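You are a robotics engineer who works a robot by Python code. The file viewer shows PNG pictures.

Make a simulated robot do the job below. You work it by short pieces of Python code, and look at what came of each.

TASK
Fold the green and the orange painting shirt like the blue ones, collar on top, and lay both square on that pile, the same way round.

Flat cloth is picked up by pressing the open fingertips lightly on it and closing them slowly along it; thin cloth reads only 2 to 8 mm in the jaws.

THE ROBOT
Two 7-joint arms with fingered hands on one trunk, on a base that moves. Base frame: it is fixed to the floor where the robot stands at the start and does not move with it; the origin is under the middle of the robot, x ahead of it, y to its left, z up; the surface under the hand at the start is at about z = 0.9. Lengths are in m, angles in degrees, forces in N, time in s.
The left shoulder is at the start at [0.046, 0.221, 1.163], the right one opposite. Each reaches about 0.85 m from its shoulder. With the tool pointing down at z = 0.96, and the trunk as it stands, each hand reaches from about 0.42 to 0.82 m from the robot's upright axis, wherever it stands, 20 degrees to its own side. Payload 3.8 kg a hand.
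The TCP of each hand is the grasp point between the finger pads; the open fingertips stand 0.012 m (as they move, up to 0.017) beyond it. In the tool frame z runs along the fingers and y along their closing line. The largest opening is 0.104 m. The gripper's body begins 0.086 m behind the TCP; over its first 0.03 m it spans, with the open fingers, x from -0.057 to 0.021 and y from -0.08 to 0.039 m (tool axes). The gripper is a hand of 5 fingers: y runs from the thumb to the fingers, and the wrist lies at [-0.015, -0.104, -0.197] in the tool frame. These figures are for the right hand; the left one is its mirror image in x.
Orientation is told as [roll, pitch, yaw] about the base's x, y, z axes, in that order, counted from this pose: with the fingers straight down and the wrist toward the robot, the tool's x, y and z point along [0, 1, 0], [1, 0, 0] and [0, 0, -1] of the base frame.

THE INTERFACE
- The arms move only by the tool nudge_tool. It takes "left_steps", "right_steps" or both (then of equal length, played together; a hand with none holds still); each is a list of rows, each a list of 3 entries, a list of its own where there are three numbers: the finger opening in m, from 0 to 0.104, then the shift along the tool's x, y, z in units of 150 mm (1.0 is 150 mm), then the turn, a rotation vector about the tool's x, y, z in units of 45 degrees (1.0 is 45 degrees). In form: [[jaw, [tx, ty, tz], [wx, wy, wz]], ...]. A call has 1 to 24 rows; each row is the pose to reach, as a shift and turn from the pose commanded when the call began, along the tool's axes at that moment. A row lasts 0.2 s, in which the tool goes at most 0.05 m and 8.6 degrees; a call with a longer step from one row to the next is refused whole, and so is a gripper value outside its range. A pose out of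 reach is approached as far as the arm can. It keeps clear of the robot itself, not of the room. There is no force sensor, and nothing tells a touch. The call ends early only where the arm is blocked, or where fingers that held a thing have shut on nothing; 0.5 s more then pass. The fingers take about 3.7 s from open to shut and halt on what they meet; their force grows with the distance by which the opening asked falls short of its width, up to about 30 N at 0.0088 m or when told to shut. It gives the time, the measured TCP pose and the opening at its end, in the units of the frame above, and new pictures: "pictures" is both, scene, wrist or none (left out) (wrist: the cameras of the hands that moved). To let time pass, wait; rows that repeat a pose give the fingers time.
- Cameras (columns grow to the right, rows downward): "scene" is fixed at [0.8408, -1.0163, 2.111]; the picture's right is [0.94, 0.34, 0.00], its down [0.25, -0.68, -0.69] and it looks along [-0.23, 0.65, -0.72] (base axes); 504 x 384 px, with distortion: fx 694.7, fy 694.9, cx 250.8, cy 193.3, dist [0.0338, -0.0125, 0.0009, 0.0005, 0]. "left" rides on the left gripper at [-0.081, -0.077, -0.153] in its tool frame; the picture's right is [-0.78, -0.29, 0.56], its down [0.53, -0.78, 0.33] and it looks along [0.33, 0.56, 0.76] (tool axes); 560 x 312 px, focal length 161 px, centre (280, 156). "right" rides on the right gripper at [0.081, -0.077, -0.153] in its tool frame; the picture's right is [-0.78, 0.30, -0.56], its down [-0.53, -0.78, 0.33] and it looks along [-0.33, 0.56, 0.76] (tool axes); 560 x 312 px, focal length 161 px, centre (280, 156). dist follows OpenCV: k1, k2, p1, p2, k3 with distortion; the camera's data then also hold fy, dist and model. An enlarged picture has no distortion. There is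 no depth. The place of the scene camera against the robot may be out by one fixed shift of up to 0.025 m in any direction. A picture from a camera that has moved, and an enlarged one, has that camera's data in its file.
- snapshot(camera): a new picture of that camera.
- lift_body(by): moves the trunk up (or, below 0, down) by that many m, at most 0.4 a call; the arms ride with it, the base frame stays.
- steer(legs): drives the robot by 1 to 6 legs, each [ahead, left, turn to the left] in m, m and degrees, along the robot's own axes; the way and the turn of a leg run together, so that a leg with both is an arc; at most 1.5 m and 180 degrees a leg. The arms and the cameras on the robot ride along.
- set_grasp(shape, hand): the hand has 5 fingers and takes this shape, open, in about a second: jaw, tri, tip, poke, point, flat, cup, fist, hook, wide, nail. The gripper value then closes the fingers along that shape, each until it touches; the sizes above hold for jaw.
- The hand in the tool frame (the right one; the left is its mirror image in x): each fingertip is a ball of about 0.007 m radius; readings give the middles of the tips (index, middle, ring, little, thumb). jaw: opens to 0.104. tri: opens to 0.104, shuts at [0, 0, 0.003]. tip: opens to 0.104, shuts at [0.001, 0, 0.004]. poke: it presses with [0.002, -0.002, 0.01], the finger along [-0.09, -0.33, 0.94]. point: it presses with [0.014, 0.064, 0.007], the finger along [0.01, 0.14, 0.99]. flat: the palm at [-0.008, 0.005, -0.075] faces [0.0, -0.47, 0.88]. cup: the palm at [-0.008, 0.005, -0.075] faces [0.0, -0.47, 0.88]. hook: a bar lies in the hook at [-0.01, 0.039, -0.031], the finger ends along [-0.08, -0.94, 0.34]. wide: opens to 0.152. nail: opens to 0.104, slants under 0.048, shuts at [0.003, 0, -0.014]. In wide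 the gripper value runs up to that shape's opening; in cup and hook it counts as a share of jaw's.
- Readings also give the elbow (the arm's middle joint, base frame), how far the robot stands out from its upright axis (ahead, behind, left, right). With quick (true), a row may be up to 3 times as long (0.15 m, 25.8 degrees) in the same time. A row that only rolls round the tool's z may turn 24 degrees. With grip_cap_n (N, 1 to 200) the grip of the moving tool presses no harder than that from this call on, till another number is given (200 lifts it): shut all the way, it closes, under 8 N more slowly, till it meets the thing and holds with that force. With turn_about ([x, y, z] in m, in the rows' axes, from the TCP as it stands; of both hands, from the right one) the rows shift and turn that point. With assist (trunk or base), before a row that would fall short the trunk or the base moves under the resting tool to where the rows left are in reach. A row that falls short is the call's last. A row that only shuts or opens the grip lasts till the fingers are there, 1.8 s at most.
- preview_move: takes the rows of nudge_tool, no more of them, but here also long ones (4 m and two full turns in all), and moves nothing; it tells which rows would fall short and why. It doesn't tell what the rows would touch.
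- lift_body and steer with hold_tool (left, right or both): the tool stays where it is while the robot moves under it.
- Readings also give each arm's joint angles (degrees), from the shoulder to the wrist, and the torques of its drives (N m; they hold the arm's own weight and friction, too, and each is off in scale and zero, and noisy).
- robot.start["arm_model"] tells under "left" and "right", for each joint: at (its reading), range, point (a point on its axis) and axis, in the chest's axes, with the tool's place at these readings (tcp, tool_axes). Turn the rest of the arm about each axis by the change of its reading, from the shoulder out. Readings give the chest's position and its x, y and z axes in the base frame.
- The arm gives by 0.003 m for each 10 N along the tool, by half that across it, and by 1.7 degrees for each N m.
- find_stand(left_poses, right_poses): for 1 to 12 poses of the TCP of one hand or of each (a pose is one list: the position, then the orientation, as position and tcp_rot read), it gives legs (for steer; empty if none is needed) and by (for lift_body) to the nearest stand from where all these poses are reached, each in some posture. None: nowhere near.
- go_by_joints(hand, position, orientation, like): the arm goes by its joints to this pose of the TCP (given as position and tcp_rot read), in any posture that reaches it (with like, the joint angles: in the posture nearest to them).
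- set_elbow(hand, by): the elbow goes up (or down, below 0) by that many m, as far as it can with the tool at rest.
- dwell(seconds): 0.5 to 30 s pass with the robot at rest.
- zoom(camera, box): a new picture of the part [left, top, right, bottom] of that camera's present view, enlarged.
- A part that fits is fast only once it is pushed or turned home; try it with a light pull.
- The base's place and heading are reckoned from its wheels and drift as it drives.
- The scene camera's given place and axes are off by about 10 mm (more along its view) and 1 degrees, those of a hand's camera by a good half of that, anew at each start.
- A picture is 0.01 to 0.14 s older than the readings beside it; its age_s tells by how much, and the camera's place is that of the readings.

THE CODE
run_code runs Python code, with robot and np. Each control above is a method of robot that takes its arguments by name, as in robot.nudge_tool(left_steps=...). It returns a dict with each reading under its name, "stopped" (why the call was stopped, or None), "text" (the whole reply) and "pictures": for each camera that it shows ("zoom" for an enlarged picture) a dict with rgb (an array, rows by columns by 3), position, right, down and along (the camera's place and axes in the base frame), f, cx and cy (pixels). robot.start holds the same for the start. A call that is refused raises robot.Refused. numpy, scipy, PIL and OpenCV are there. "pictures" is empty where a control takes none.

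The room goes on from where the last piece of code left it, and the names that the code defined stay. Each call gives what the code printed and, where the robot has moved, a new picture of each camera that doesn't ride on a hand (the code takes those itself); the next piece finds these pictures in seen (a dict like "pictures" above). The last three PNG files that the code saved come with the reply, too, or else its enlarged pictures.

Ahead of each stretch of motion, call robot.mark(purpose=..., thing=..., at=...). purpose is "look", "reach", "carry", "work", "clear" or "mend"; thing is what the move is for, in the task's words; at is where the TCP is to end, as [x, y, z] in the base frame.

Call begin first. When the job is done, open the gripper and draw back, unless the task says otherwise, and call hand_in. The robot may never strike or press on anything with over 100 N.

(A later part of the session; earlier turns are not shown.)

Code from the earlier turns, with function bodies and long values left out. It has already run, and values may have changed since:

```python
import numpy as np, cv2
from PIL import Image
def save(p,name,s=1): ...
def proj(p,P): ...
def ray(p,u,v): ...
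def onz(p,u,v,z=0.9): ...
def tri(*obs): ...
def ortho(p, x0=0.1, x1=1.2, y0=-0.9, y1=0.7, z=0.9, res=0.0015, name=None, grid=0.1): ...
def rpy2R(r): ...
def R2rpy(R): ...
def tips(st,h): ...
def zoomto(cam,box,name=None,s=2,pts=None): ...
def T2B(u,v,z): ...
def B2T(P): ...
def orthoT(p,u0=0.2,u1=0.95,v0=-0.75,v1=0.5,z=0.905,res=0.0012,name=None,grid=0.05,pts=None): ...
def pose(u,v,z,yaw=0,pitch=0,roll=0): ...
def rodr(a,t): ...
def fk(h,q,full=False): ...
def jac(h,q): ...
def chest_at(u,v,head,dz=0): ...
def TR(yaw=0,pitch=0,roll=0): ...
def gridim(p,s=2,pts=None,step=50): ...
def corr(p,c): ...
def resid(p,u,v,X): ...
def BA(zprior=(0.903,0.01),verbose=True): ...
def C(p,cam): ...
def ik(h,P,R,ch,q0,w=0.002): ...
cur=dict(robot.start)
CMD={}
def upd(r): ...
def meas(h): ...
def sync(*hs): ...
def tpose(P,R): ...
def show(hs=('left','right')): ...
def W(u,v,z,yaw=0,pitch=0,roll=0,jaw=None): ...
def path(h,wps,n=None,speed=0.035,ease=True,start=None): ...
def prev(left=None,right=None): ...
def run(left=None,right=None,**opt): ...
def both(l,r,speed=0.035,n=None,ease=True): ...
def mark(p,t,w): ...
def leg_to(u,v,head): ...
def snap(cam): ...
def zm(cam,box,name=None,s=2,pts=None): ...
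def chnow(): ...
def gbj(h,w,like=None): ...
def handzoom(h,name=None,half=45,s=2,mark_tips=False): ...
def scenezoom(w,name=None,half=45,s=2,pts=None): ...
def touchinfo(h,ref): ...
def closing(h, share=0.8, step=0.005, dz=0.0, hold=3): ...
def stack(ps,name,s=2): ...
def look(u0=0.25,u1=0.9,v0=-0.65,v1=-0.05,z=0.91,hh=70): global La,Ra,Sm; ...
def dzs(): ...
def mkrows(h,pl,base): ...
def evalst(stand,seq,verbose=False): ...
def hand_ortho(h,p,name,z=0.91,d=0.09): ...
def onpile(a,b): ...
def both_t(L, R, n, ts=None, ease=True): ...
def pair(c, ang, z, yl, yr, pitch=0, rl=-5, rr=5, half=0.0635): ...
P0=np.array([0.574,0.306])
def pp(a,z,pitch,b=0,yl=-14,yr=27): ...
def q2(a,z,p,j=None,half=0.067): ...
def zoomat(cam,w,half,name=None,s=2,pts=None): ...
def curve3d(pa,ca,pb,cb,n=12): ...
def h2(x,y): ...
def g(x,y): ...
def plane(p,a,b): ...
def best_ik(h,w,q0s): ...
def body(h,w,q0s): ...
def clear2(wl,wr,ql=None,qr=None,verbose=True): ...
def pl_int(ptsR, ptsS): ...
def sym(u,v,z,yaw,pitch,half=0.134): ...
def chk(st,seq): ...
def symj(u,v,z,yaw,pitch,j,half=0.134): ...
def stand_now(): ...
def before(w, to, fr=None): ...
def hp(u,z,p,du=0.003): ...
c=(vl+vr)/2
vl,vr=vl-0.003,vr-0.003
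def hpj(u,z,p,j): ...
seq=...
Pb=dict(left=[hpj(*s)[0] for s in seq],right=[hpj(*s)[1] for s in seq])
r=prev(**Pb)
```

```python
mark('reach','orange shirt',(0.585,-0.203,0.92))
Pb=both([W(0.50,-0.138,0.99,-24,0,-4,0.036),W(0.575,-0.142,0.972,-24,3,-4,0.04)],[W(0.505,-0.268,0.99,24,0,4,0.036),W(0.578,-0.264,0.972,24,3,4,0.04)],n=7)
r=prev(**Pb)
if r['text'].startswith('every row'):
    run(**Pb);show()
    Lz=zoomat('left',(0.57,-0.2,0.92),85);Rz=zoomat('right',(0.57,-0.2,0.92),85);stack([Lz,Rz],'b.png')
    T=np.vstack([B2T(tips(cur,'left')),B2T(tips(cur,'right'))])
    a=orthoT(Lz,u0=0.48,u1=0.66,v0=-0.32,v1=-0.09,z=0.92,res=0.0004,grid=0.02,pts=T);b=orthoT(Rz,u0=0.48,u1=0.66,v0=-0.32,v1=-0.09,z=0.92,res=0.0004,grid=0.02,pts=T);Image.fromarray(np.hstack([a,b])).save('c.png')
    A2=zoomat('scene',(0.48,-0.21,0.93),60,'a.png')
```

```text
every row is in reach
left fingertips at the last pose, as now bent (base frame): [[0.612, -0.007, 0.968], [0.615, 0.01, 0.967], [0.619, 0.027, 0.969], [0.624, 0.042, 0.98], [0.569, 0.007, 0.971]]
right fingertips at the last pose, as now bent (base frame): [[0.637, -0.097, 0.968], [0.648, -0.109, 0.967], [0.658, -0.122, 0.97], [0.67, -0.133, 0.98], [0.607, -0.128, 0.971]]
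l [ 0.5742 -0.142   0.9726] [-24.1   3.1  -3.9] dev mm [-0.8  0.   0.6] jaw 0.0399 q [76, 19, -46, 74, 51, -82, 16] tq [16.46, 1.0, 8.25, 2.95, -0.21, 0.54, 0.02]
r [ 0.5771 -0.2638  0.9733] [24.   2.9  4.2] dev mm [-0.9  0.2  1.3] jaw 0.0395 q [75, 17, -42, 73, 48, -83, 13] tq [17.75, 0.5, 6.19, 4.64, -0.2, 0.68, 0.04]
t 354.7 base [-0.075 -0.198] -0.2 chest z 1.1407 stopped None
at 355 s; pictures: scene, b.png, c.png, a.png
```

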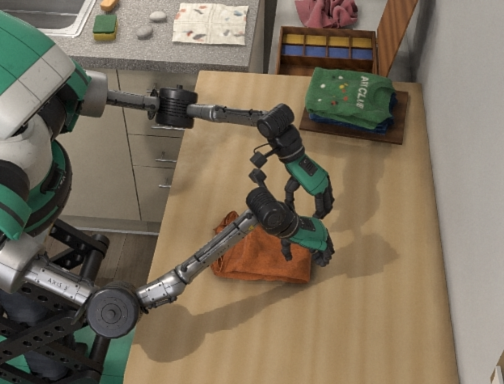

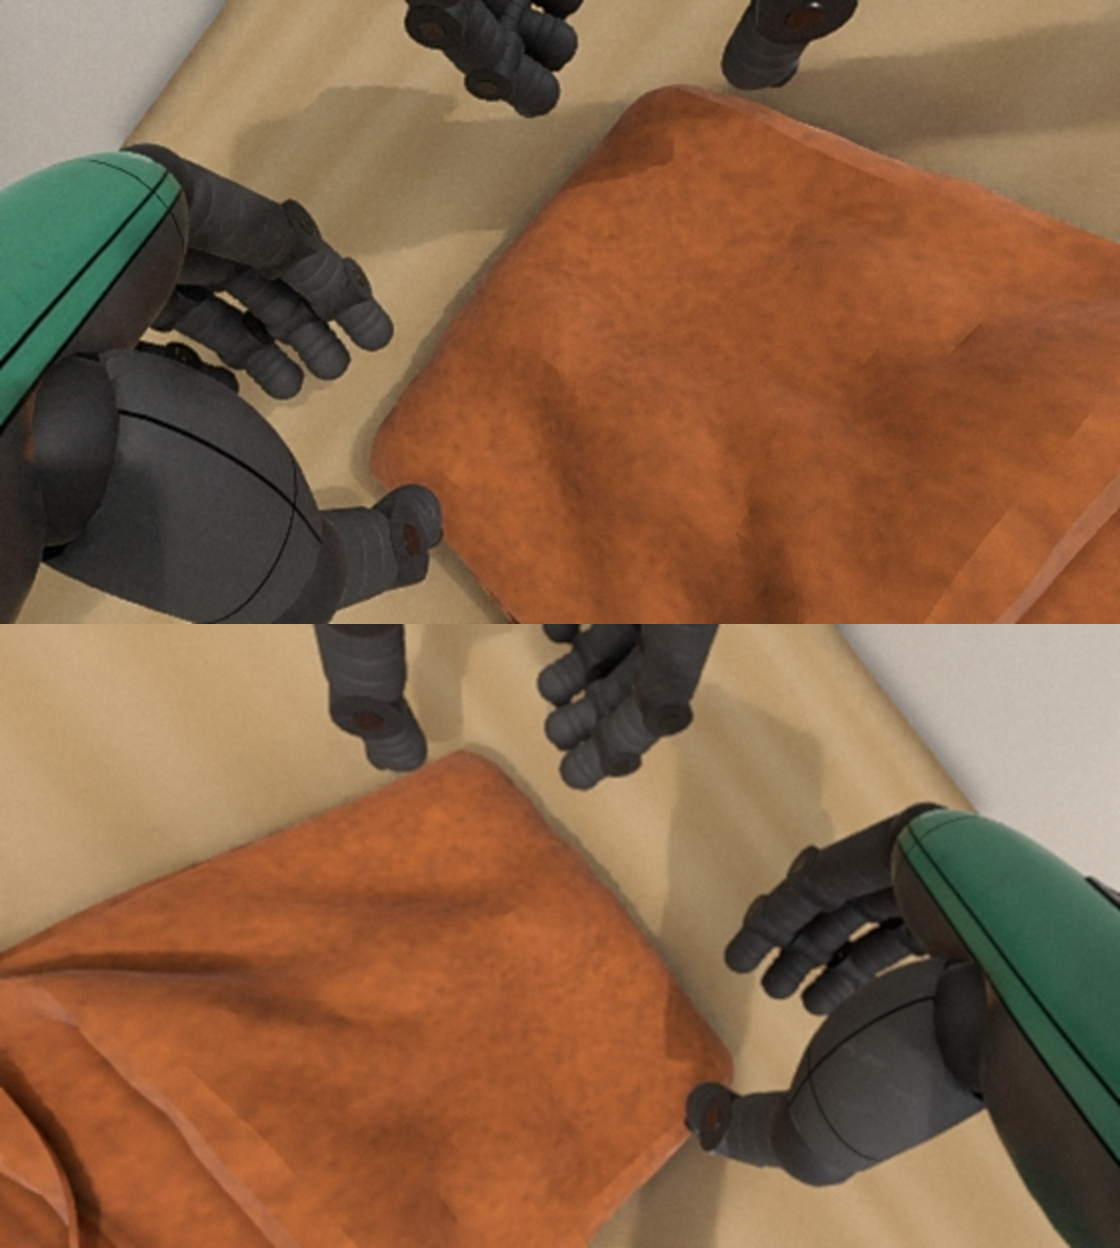

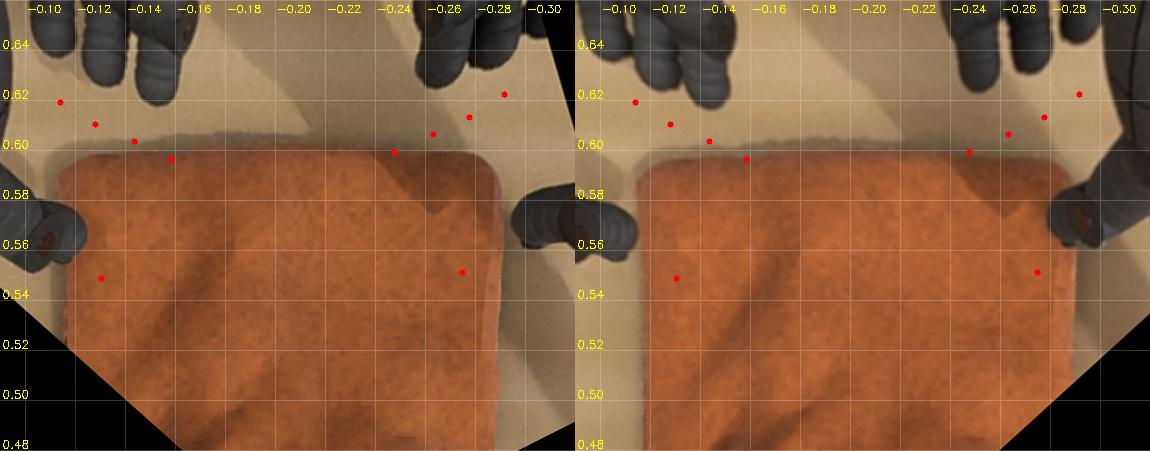

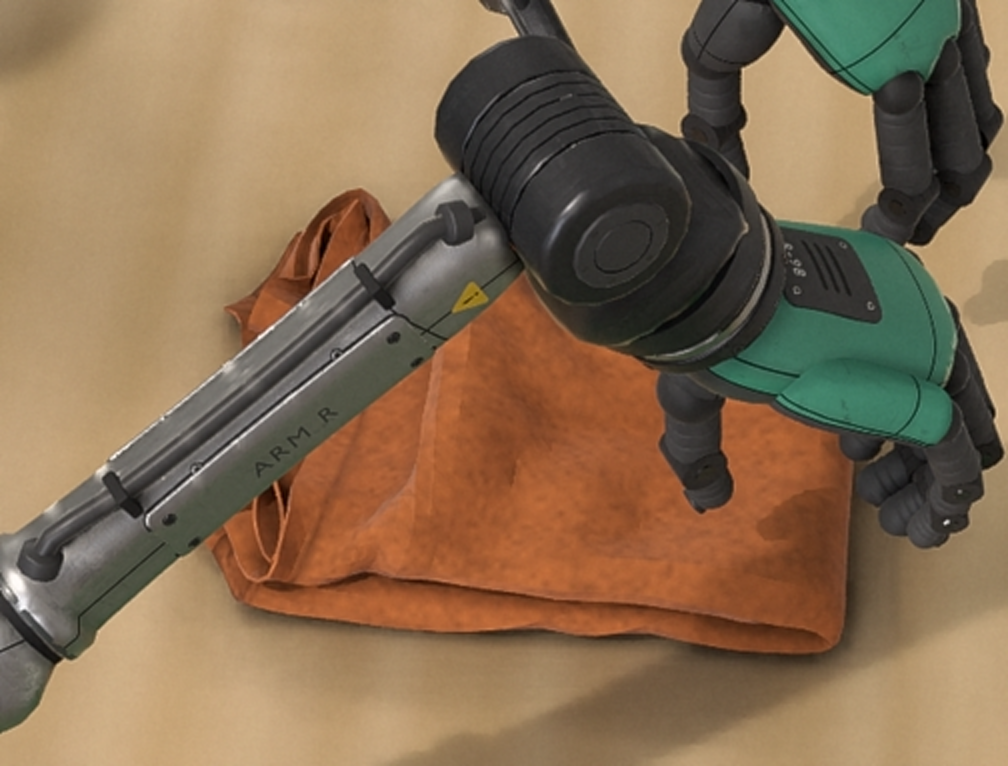

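```python
Pb=both([W(0.587,-0.144,0.945,-24,4,-4),W(0.587,-0.144,0.9145,-24,4,-4)],[W(0.588,-0.261,0.945,24,4,4),W(0.588,-0.261,0.9145,24,4,4)],n=5)
r=prev(**Pb)
if r['text'].startswith('every row'):
    run(**Pb);show()
    run(left=closing('left',-1.0,step=0.004),right=closing('right',-1.0,step=0.004),grip_cap_n=15);show()
    wl=tpose(*CMD['left']);wr=tpose(*CMD['right']);print(wl.round(3),wr.round(3));vl,vr=wl[1],wr[1]
    mark('carry','orange shirt',(0.585,0.305,0.995))
    seq=[(0.567,0.935,1,0),(0.56,0.965,-3,0)]
    run(**both_t([hp(*s)[0] for s in seq],[hp(*s)[1] for s in seq],4));show()
    La=handzoom('left',None,80);Ra=handzoom('right',None,80);stack([La,Ra],'b.png')
    A2=zoomat('scene',(0.52,-0.23,0.94),50,'a.png')
```

```text
every row is in reach
left fingertips at the last pose, as now bent (base frame): [[0.629, -0.006, 0.91], [0.632, 0.01, 0.908], [0.635, 0.027, 0.91], [0.64, 0.042, 0.922], [0.576, 0.009, 0.914]]
right fingertips at the last pose, as now bent (base frame): [[0.651, -0.088, 0.91], [0.662, -0.102, 0.909], [0.672, -0.114, 0.911], [0.684, -0.125, 0.922], [0.611, -0.126, 0.914]]
l [ 0.5866 -0.1447  0.9199] [-24.1   3.8  -3.8] dev mm [-0.4 -0.7  5.4] jaw 0.0407 q [73, 17, -47, 68, 49, -76, 13] tq [12.16, 1.18, 5.4, 1.27, -0.27, -0.1, -0.1]
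r [ 0.587  -0.2612  0.9193] [23.9  3.9  4.1] dev mm [-1.  -0.2  4.8] jaw 0.0399 q [72, 16, -45, 68, 48, -77, 11] tq [15.01, -0.75, 4.39, 3.39, 0.0, 0.15, -0.1]
t 356.2 base [-0.075 -0.198] -0.2 chest z 1.1415 stopped None
l [ 0.5705 -0.1386  0.9194] [-24.2   3.5  -3.9] dev mm [-0.  -1.9  4.9] jaw 0.0125 q [71, 21, -48, 75, 50, -77, 16] tq [11.46, 3.47, 5.89, 1.0, -0.5, -0.76, -0.14]
r [ 0.5713 -0.2664  0.919 ] [24.   3.7  4.2] dev mm [-0.2  1.9  4.5] jaw 0.0129 q [70, 19, -44, 74, 48, -78, 13] tq [13.61, 1.66, 4.46, 2.44, -0.39, -0.67, -0.23]
t 359.3 base [-0.075 -0.198] -0.2 chest z 1.1404 stopped None
[  0.571  -0.137   0.914 -24.      4.     -4.   ] [ 0.572 -0.268  0.914 24.     4.     4.   ]
l [ 0.5586 -0.1382  0.965 ] [-24.3  -3.1  -4.1] dev mm [-1.4 -1.6  0. ] jaw 0.0114 q [70, 25, -45, 86, 49, -78, 19] tq [15.49, 3.14, 9.26, 1.94, -0.73, 0.24, -0.08]
r [ 0.5593 -0.2673  0.9651] [24.3 -3.2  4.1] dev mm [-0.7  1.   0.1] jaw 0.0095 q [68, 23, -41, 86, 47, -79, 17] tq [17.54, 1.81, 7.68, 4.15, -0.58, 0.26, -0.11]
t 360.6 base [-0.075 -0.198] -0.2 chest z 1.1402 stopped None
at 361 s; pictures: scene, b.png, a.png
```

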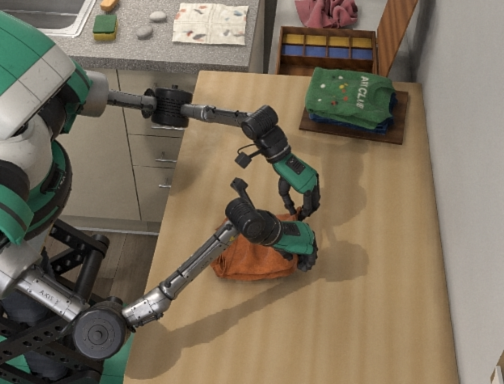

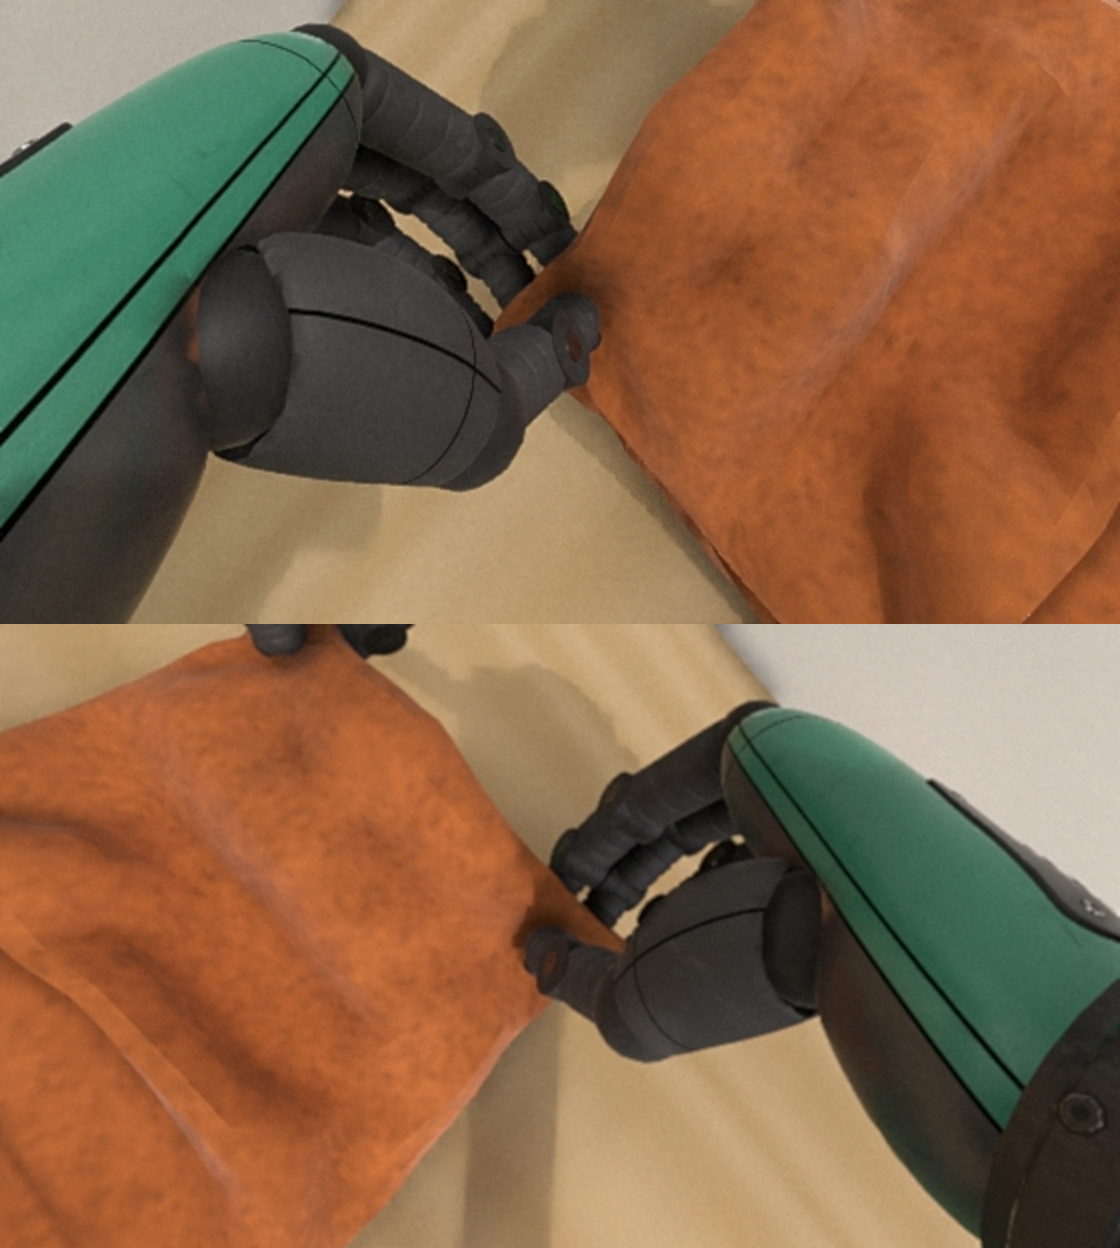

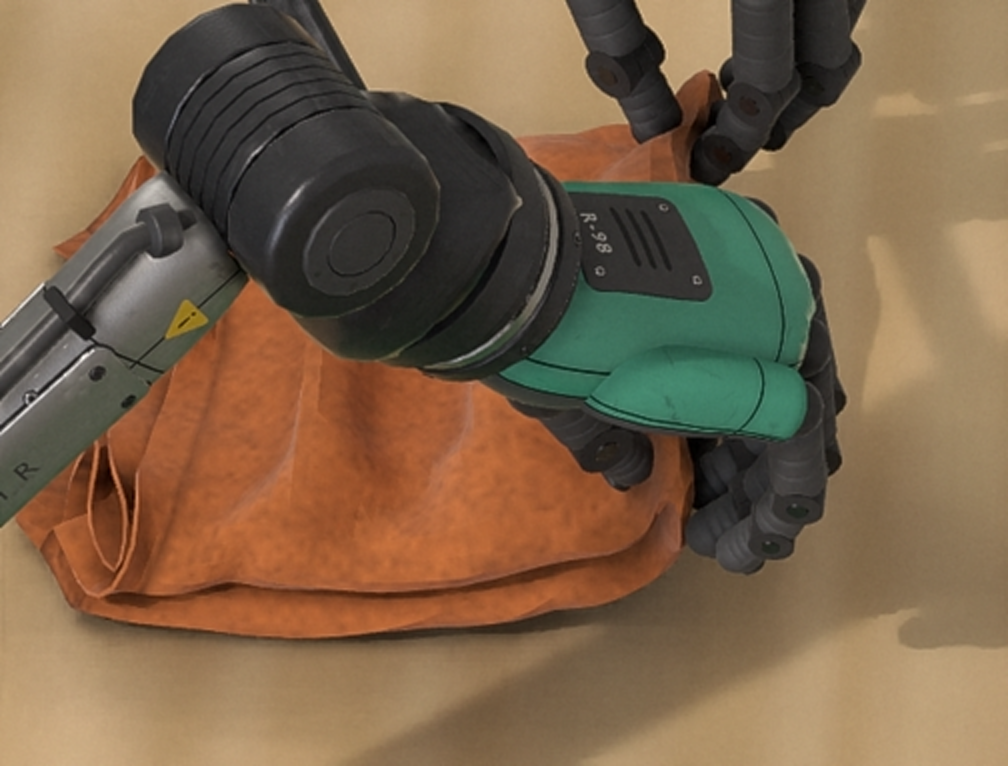

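```python
print(P0)
vl,vr=-0.2025+0.0645,-0.2025-0.0645
seq=[(0.535,1.035,-11,0),(0.50,1.10,-19,0),(0.492,1.16,-25,0),(0.50,1.225,-29,0)]
Pb=both_t([hp(*s)[0] for s in seq],[hp(*s)[1] for s in seq],12)
r=prev(**Pb)
if r['text'].startswith('every row'):
    run(**Pb);show()
    r=upd(robot.lift_body(by=0.05));sync();show()
    La=snap('left');Ra=snap('right');stack([La,Ra],'b.png')
    A2=zoomat('scene',(0.50,-0.2,1.16),60,'a.png')
```

```text
[0.574 0.306]
every row is in reach
left fingertips at the last pose, as now bent (base frame): [[0.53, -0.02, 1.229], [0.531, -0.003, 1.228], [0.53, 0.015, 1.228], [0.529, 0.031, 1.238], [0.514, -0.013, 1.224]]
right fingertips at the last pose, as now bent (base frame): [[0.557, -0.123, 1.228], [0.566, -0.137, 1.227], [0.572, -0.154, 1.226], [0.579, -0.169, 1.238], [0.544, -0.138, 1.222]]
l [ 0.4995 -0.1387  1.2257] [-23.9 -29.   -4. ] dev mm [-0.5 -0.7  0.7] jaw 0.0072 q [84, 28, -32, 106, 50, -84, 29] tq [13.75, 2.36, 8.45, -0.26, -1.0, 0.8, -0.05]
r [ 0.4995 -0.2664  1.2258] [ 24.  -29.1   3.9] dev mm [-0.5  0.6  0.8] jaw 0.0087 q [82, 26, -29, 106, 48, -86, 26] tq [15.82, 1.08, 6.44, 1.13, -0.83, 0.81, -0.19]
t 363.5 base [-0.075 -0.198] -0.2 chest z 1.1414 stopped None
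l [ 0.4999 -0.138   1.2742] [-23.8 -28.9  -4. ] dev mm [0. 0. 0.] jaw 0.0072 q [77, 23, -28, 103, 45, -86, 24] tq [14.18, 2.17, 8.04, 0.5, -0.78, 0.68, 0.04]
r [ 0.4996 -0.2663  1.2741] [ 23.9 -28.8   4. ] dev mm [0. 0. 0.] jaw 0.0087 q [76, 22, -26, 103, 45, -86, 22] tq [16.42, 1.11, 6.29, 1.97, -0.64, 0.69, -0.04]
t 365.2 base [-0.075 -0.198] -0.2 chest z 1.1927 stopped None
at 367 s; pictures: scene, b.png, a.png
```

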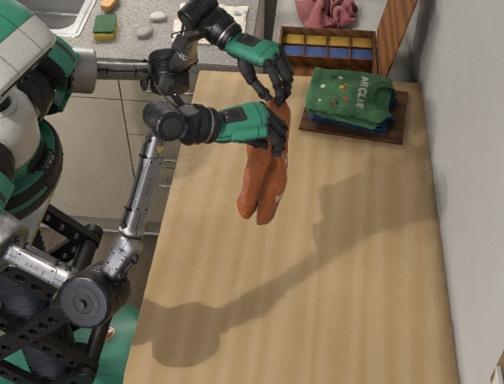

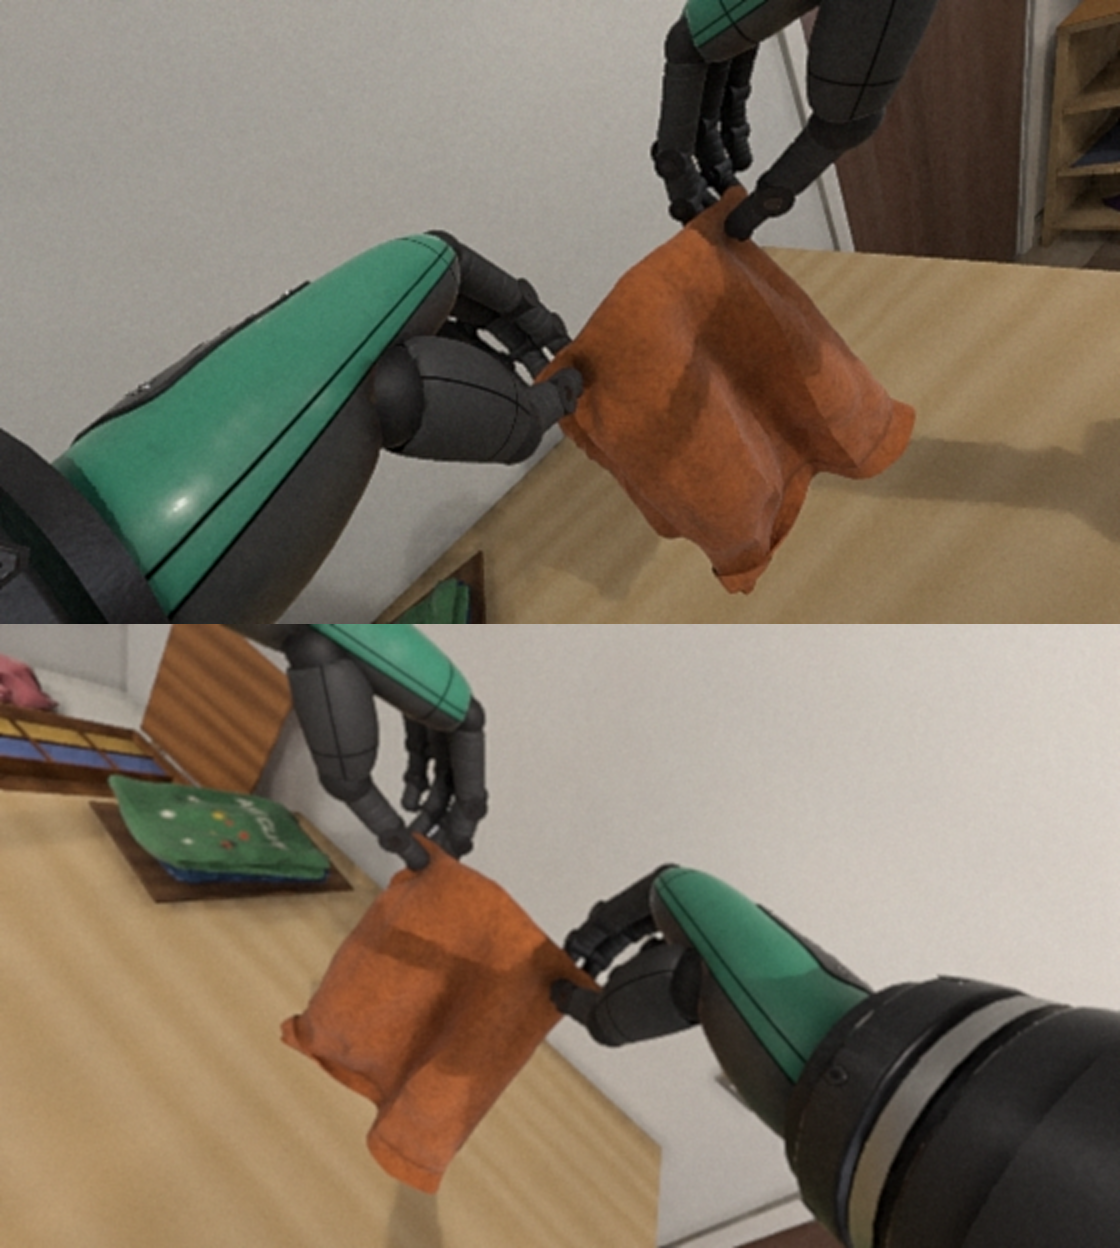

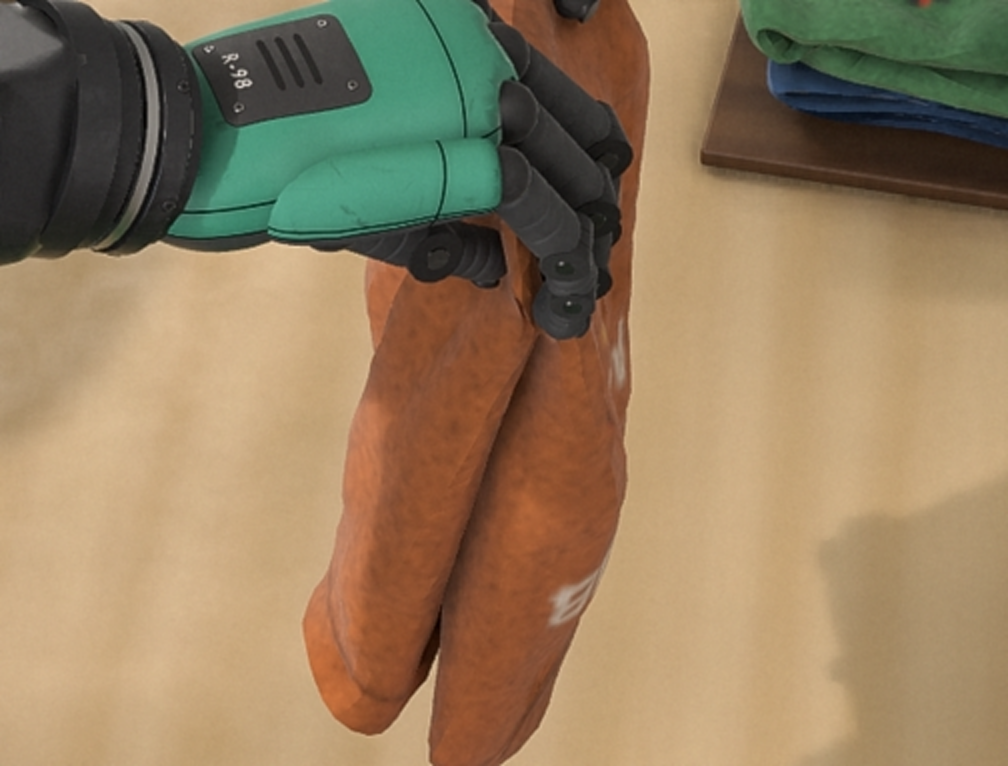

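```python
r=upd(robot.steer(legs=[leg_to(0.052,0.05,13)]));sync();show()
La=snap('left');Ra=snap('right');stack([La,Ra],'b.png')
A2=zoomat('scene',(0.66,0.25,1.05),75,'a.png')
```

```text
l [0.5977 0.2393 1.2753] [-10.4 -29.   -4. ] dev mm [0. 0. 0.] jaw 0.0072 q [77, 23, -28, 103, 45, -86, 24] tq [13.97, 2.71, 7.89, 0.75, -0.85, 0.8, 0.01]
r [0.6269 0.115  1.2753] [ 37.4 -29.    4. ] dev mm [0. 0. 0.] jaw 0.0087 q [77, 22, -26, 103, 45, -86, 22] tq [16.34, 1.06, 6.22, 1.91, -0.67, 0.79, -0.11]
t 369.6 base [0.054 0.049] 13.2 chest z 1.1926 stopped None
at 371 s; pictures: scene, b.png, a.png
```

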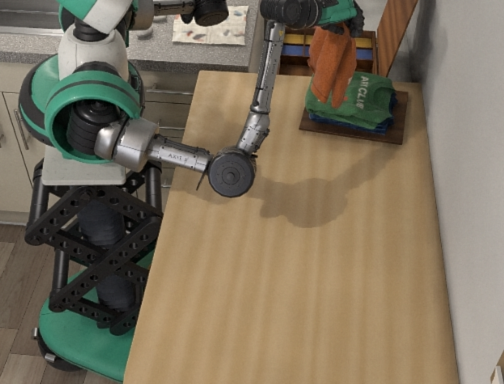

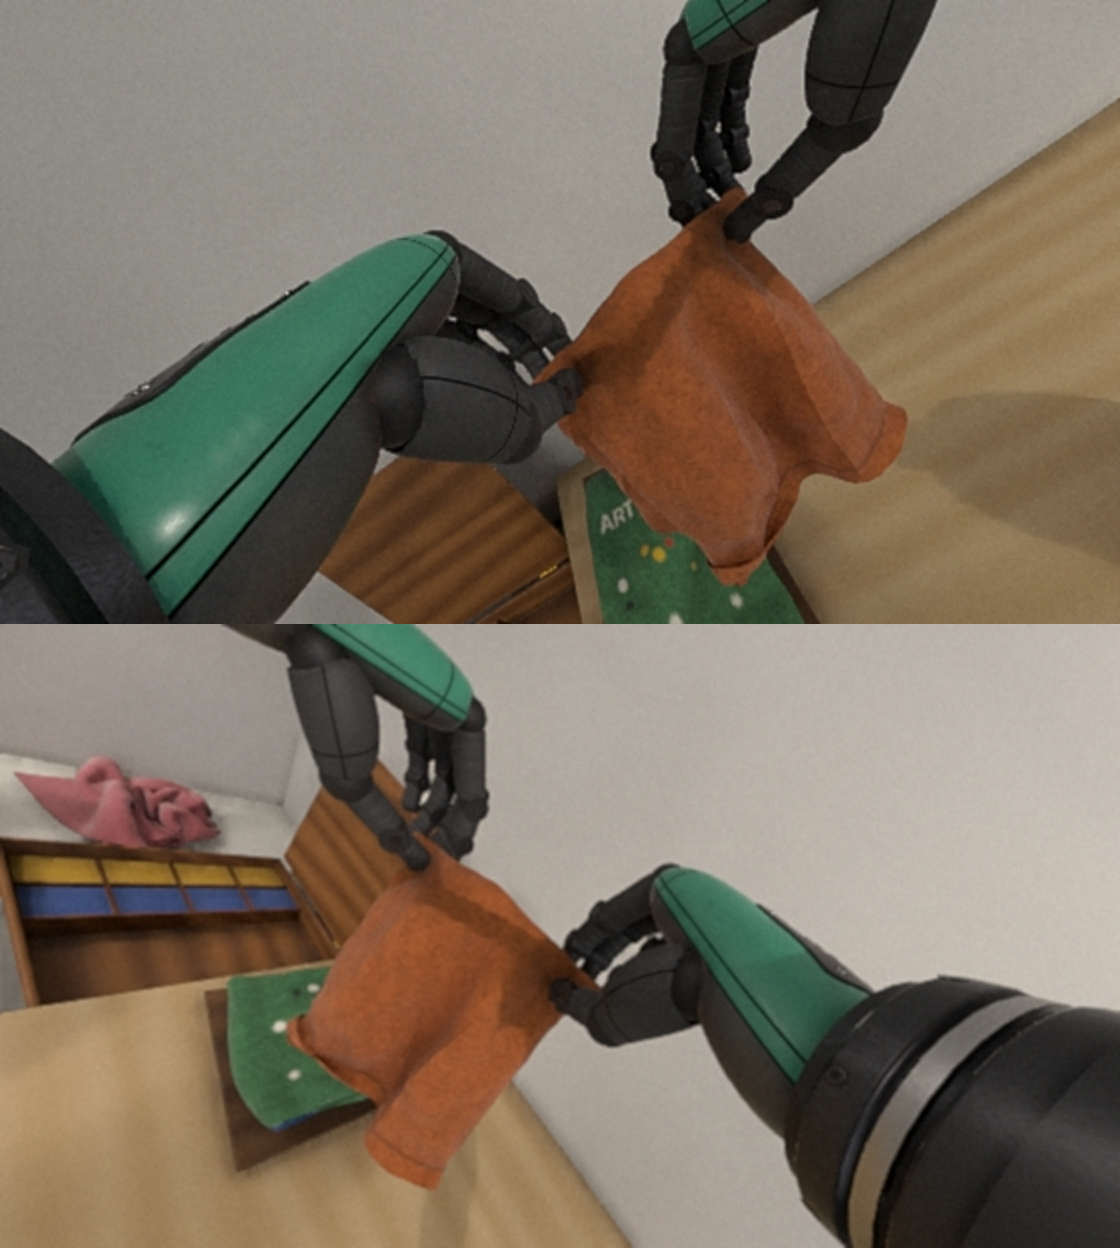

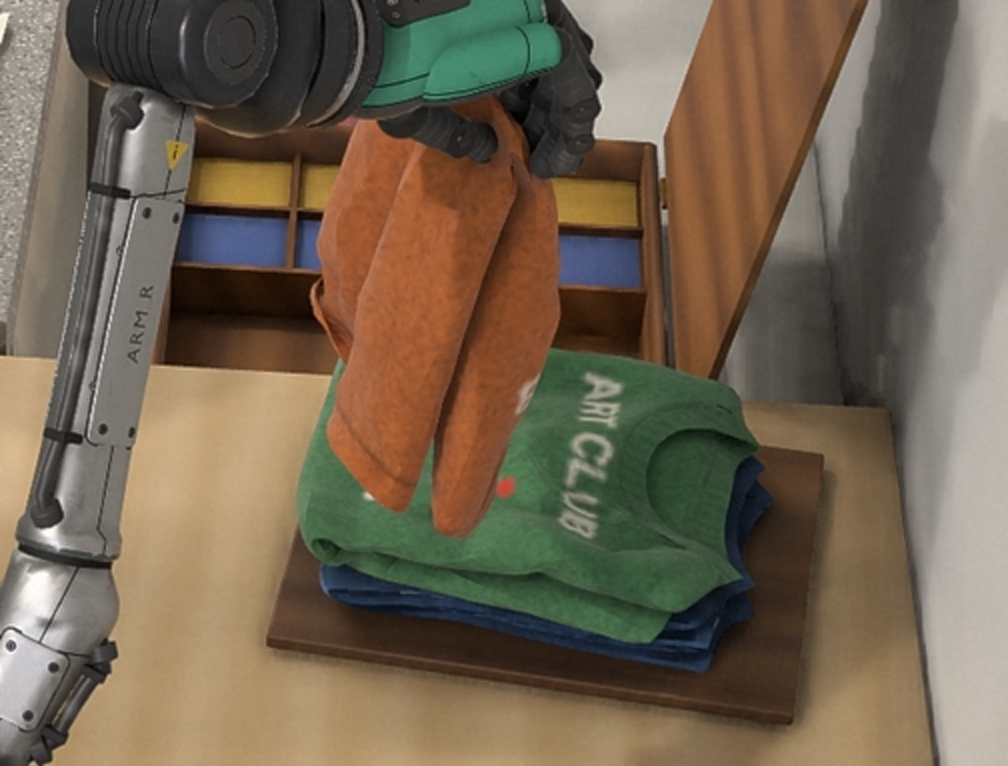

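```python
Rz=zm('right',[70,140,250,290],'a.png')
Lz=zm('left',[250,200,450,312],'b.png')
a=orthoT(A2,u0=0.5,u1=0.9,v0=0.12,v1=0.46,z=0.915,res=0.0007,grid=0.05);b=orthoT(Rz,u0=0.5,u1=0.9,v0=0.12,v1=0.46,z=0.915,res=0.0007,grid=0.05)
c=orthoT(Rz,u0=0.5,u1=0.9,v0=0.12,v1=0.46,z=0.965,res=0.0007,grid=0.05)
Image.fromarray(np.hstack([a,b,c])).save('c.png')
print('scene tray corner',B2T(onz(A2,*h2(269,634),0.917)).round(3),B2T(onz(A2,*h2(795,712),0.917)).round(3))
print('right tray corners',B2T(onz(Ra,*g(238,1170),0.915)).round(3),B2T(onz(Ra,*g(205,991),0.917)).round(3))
for nm,a,b in [('hem R',(905,420),(432,1187)),('hem L',(735,583),(287,1020))]:
    X,e=tri((La,*h2(*a)),(Ra,*g(*b)));print(nm,B2T(X).round(3),e)
```

```text
scene tray corner [0.552 0.204 0.917] [0.819 0.172 0.917]
right tray corners [0.545 0.213 0.915] [0.568 0.427 0.917]
hem R [0.595 0.084 1.091] [0.0023, 0.0023]
hem L [0.552 0.234 1.124] [0.0007, 0.0007]
at 371 s; pictures: a.png, b.png, c.png
```

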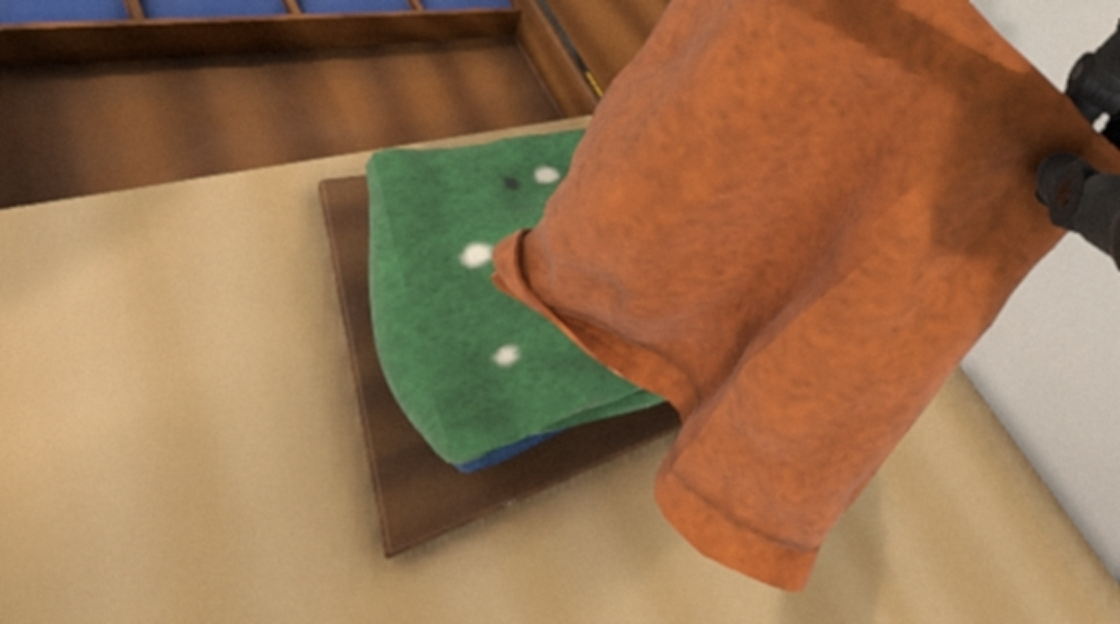

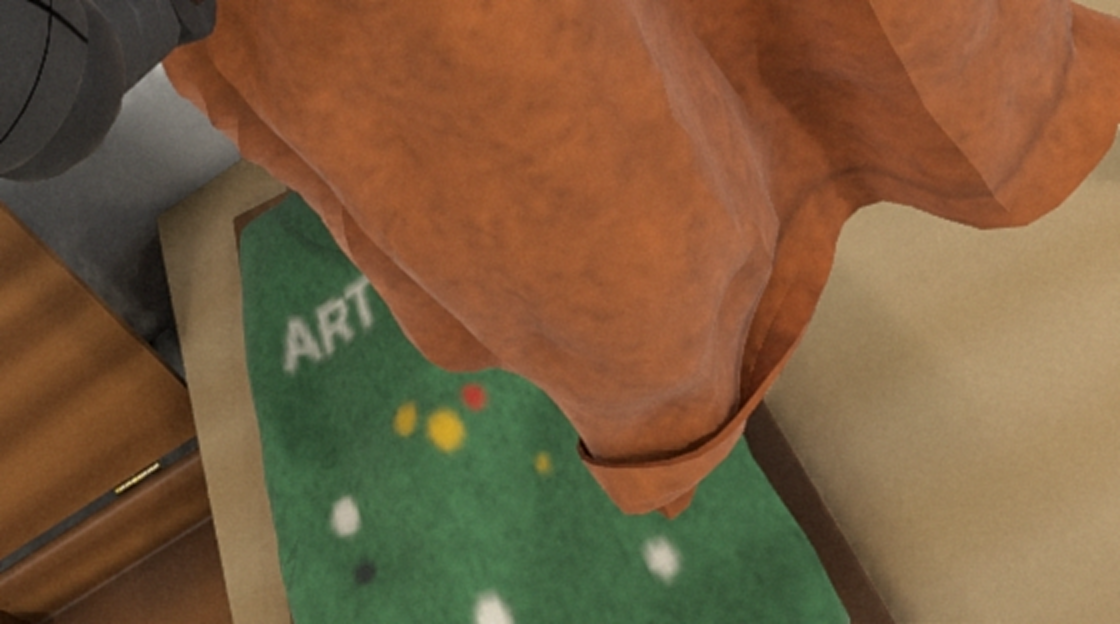

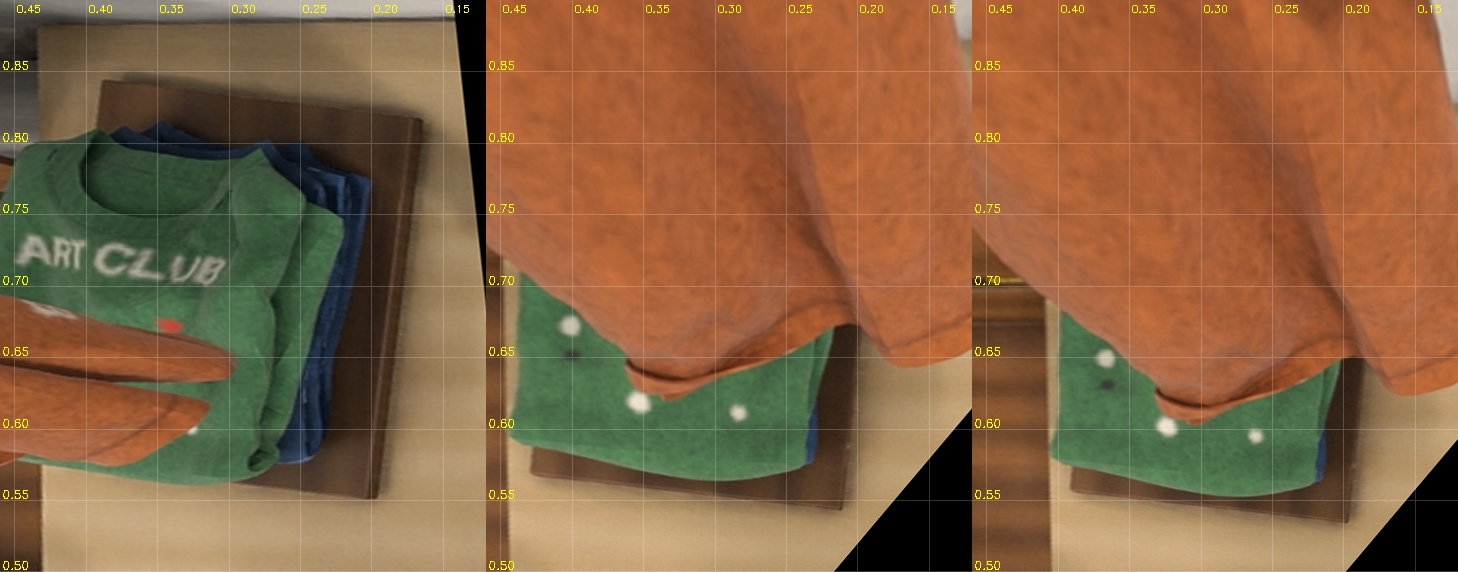

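```python
P0=np.array([0.574,0.312])
def pp2(a,z,pitch,b=0,yl=-13,yr=21,half=0.0665): return pair(onpile(a,b),-6,z,yl,yr,pitch,-2,2,half)
seq=[pp2(0.13,1.268,-31,-0.04,-17,23),pp2(0.205,1.24,-36,-0.005),pp2(0.231,1.195,-40),pp2(0.23,1.152,-41)]
mark('carry','orange shirt',(*onpile(0.016,0),0.999))
Pb=both_t([s[0] for s in seq],[s[1] for s in seq],14)
ch=chest_at(*stand_now(),0.025);clear2([round(float(x),3) for x in seq[-1][0][:6]],[round(float(x),3) for x in seq[-1][1][:6]])
r=prev(**Pb)
if r['text'].startswith('every row'):
    run(**Pb);show()
    La=snap('left');Ra=snap('right');stack([La,Ra],'b.png')
    A2=zoomat('scene',(0.76,0.28,1.03),55,'a.png')
```

```text
[0.81, 0.354, 1.152, -19.0, -41.0, -2.0] [0.796, 0.222, 1.152, 15.0, -41.0, 2.0] clear 0.026 L e0.000 m39 j2 [0.31 0.4  1.14] R e0.000 m34 j2 [ 0.44 -0.12  1.14] [85, 12, -63, 69, 8, -55, 60]
every row is in reach
left fingertips at the last pose, as now bent (base frame): [[0.71, 0.536, 1.158], [0.709, 0.553, 1.155], [0.705, 0.569, 1.155], [0.7, 0.586, 1.164], [0.695, 0.541, 1.149]]
right fingertips at the last pose, as now bent (base frame): [[0.726, 0.423, 1.157], [0.732, 0.406, 1.156], [0.736, 0.389, 1.154], [0.737, 0.373, 1.165], [0.713, 0.412, 1.148]]
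l [0.8103 0.3543 1.1503] [-19.3 -40.8  -1.9] dev mm [ 0.6  0.1 -1.7] jaw 0.0072 q [81, 10, -17, 37, 66, -45, -42] tq [18.55, 4.37, 4.86, 5.75, -0.07, 1.13, -0.01]
r [0.7964 0.2234 1.1516] [ 15.3 -40.8   1.6] dev mm [ 0.7  1.5 -0.4] jaw 0.0087 q [79, 7, -53, 65, 3, -54, 52] tq [19.4, 0.99, 6.96, 4.03, -1.05, 0.24, -0.1]
t 374.7 base [0.054 0.049] 13.2 chest z 1.1926 stopped None
at 376 s; pictures: scene, b.png, a.png
```

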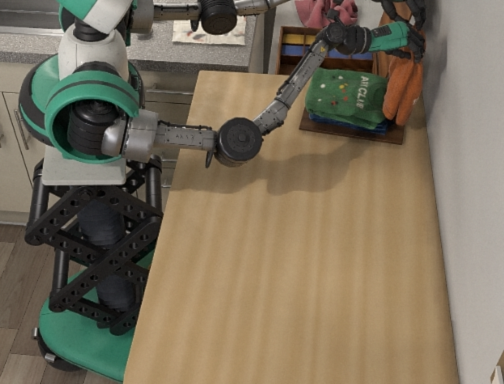

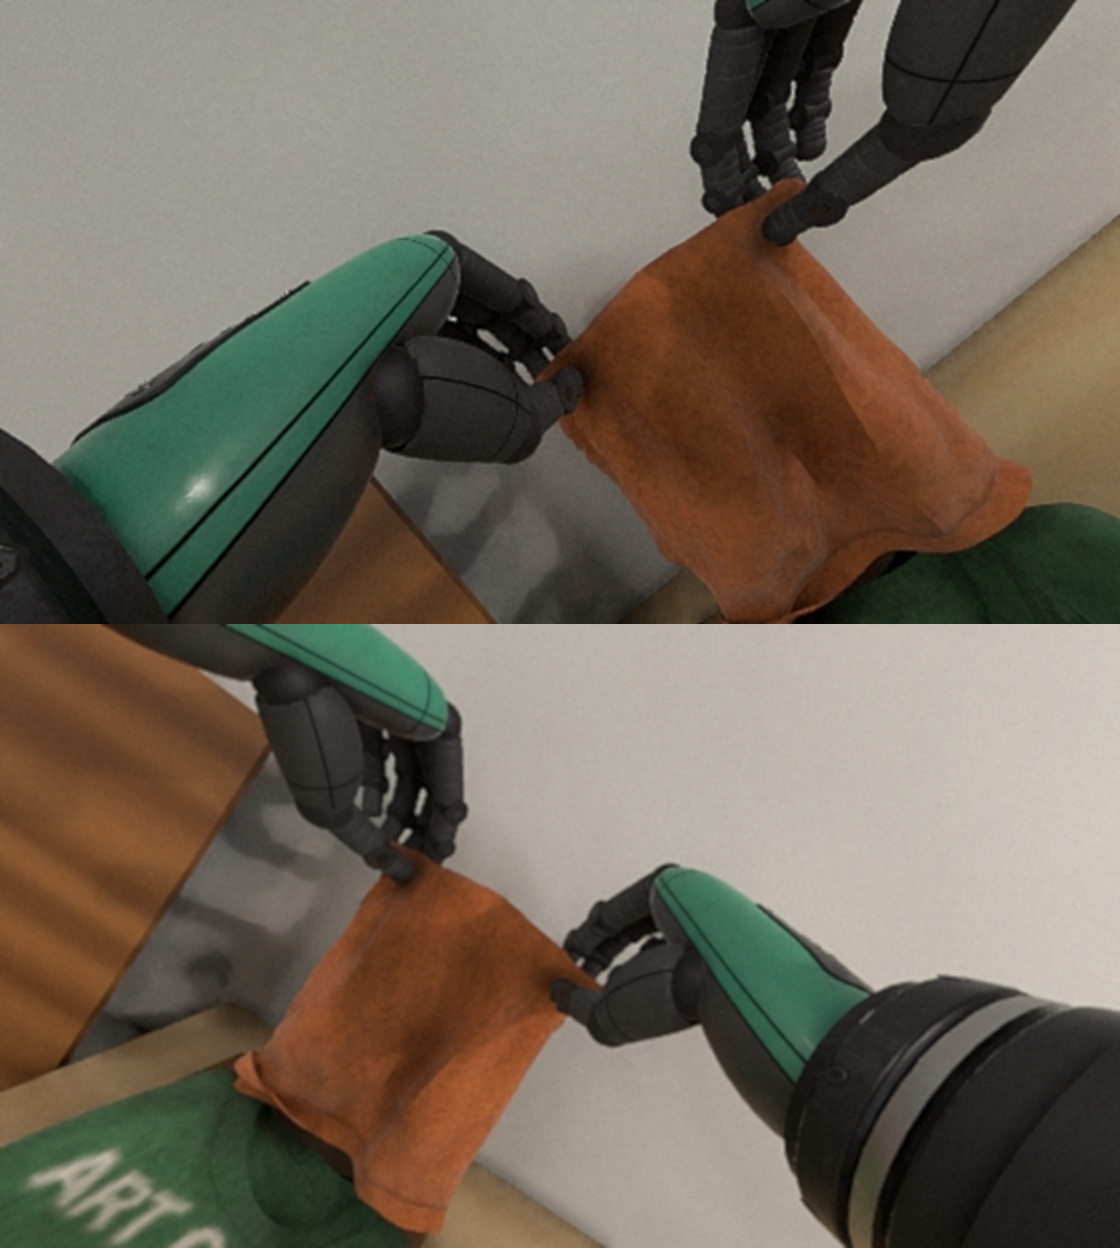

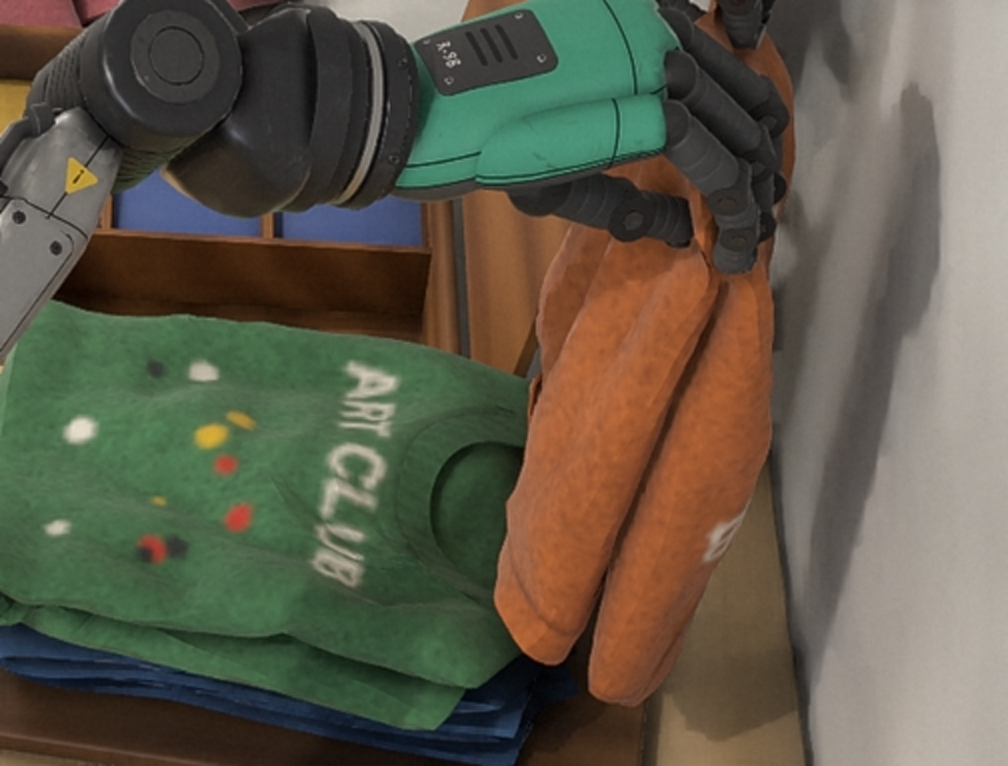

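```python
seq=[pp2(0.19,1.146,-40),pp2(0.14,1.135,-39),pp2(0.09,1.105,-40),pp2(0.052,1.062,-42),pp2(0.034,1.032,-43)]
Pb=both_t([s[0] for s in seq],[s[1] for s in seq],12)
r=prev(**Pb)
if r['text'].startswith('every row'):
    run(**Pb);show();print(B2T(cur['left_elbow']).round(3),B2T(cur['right_elbow']).round(3))
    La=snap('left');Ra=snap('right');stack([La,Ra],'b.png')
    A2=zoomat('scene',(0.69,0.29,0.99),55,'a.png')
```

```text
every row is in reach
left fingertips at the last pose, as now bent (base frame): [[0.516, 0.507, 1.038], [0.515, 0.525, 1.036], [0.511, 0.541, 1.035], [0.506, 0.558, 1.044], [0.502, 0.513, 1.028]]
right fingertips at the last pose, as now bent (base frame): [[0.532, 0.395, 1.038], [0.539, 0.379, 1.037], [0.542, 0.361, 1.034], [0.543, 0.345, 1.045], [0.519, 0.383, 1.028]]
l [0.6149 0.3742 1.0324] [-19.1 -42.9  -1.8] dev mm [ 0.1 -0.3  0.4] jaw 0.0072 q [28, 33, -8, 102, 68, -42, -24] tq [11.45, 7.74, 8.86, 3.01, -0.43, 1.28, -0.13]
r [0.6008 0.2425 1.032 ] [ 15.4 -42.8   1.6] dev mm [0.  0.3 0. ] jaw 0.0084 q [57, 14, -66, 104, -20, -77, 69] tq [13.63, -0.37, 7.71, 4.04, -1.3, -0.48, -0.14]
t 379.2 base [0.054 0.049] 13.2 chest z 1.1931 stopped None
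[0.122 0.452 0.973] [ 0.377 -0.149  1.016]
at 380 s; pictures: scene, b.png, a.png
```

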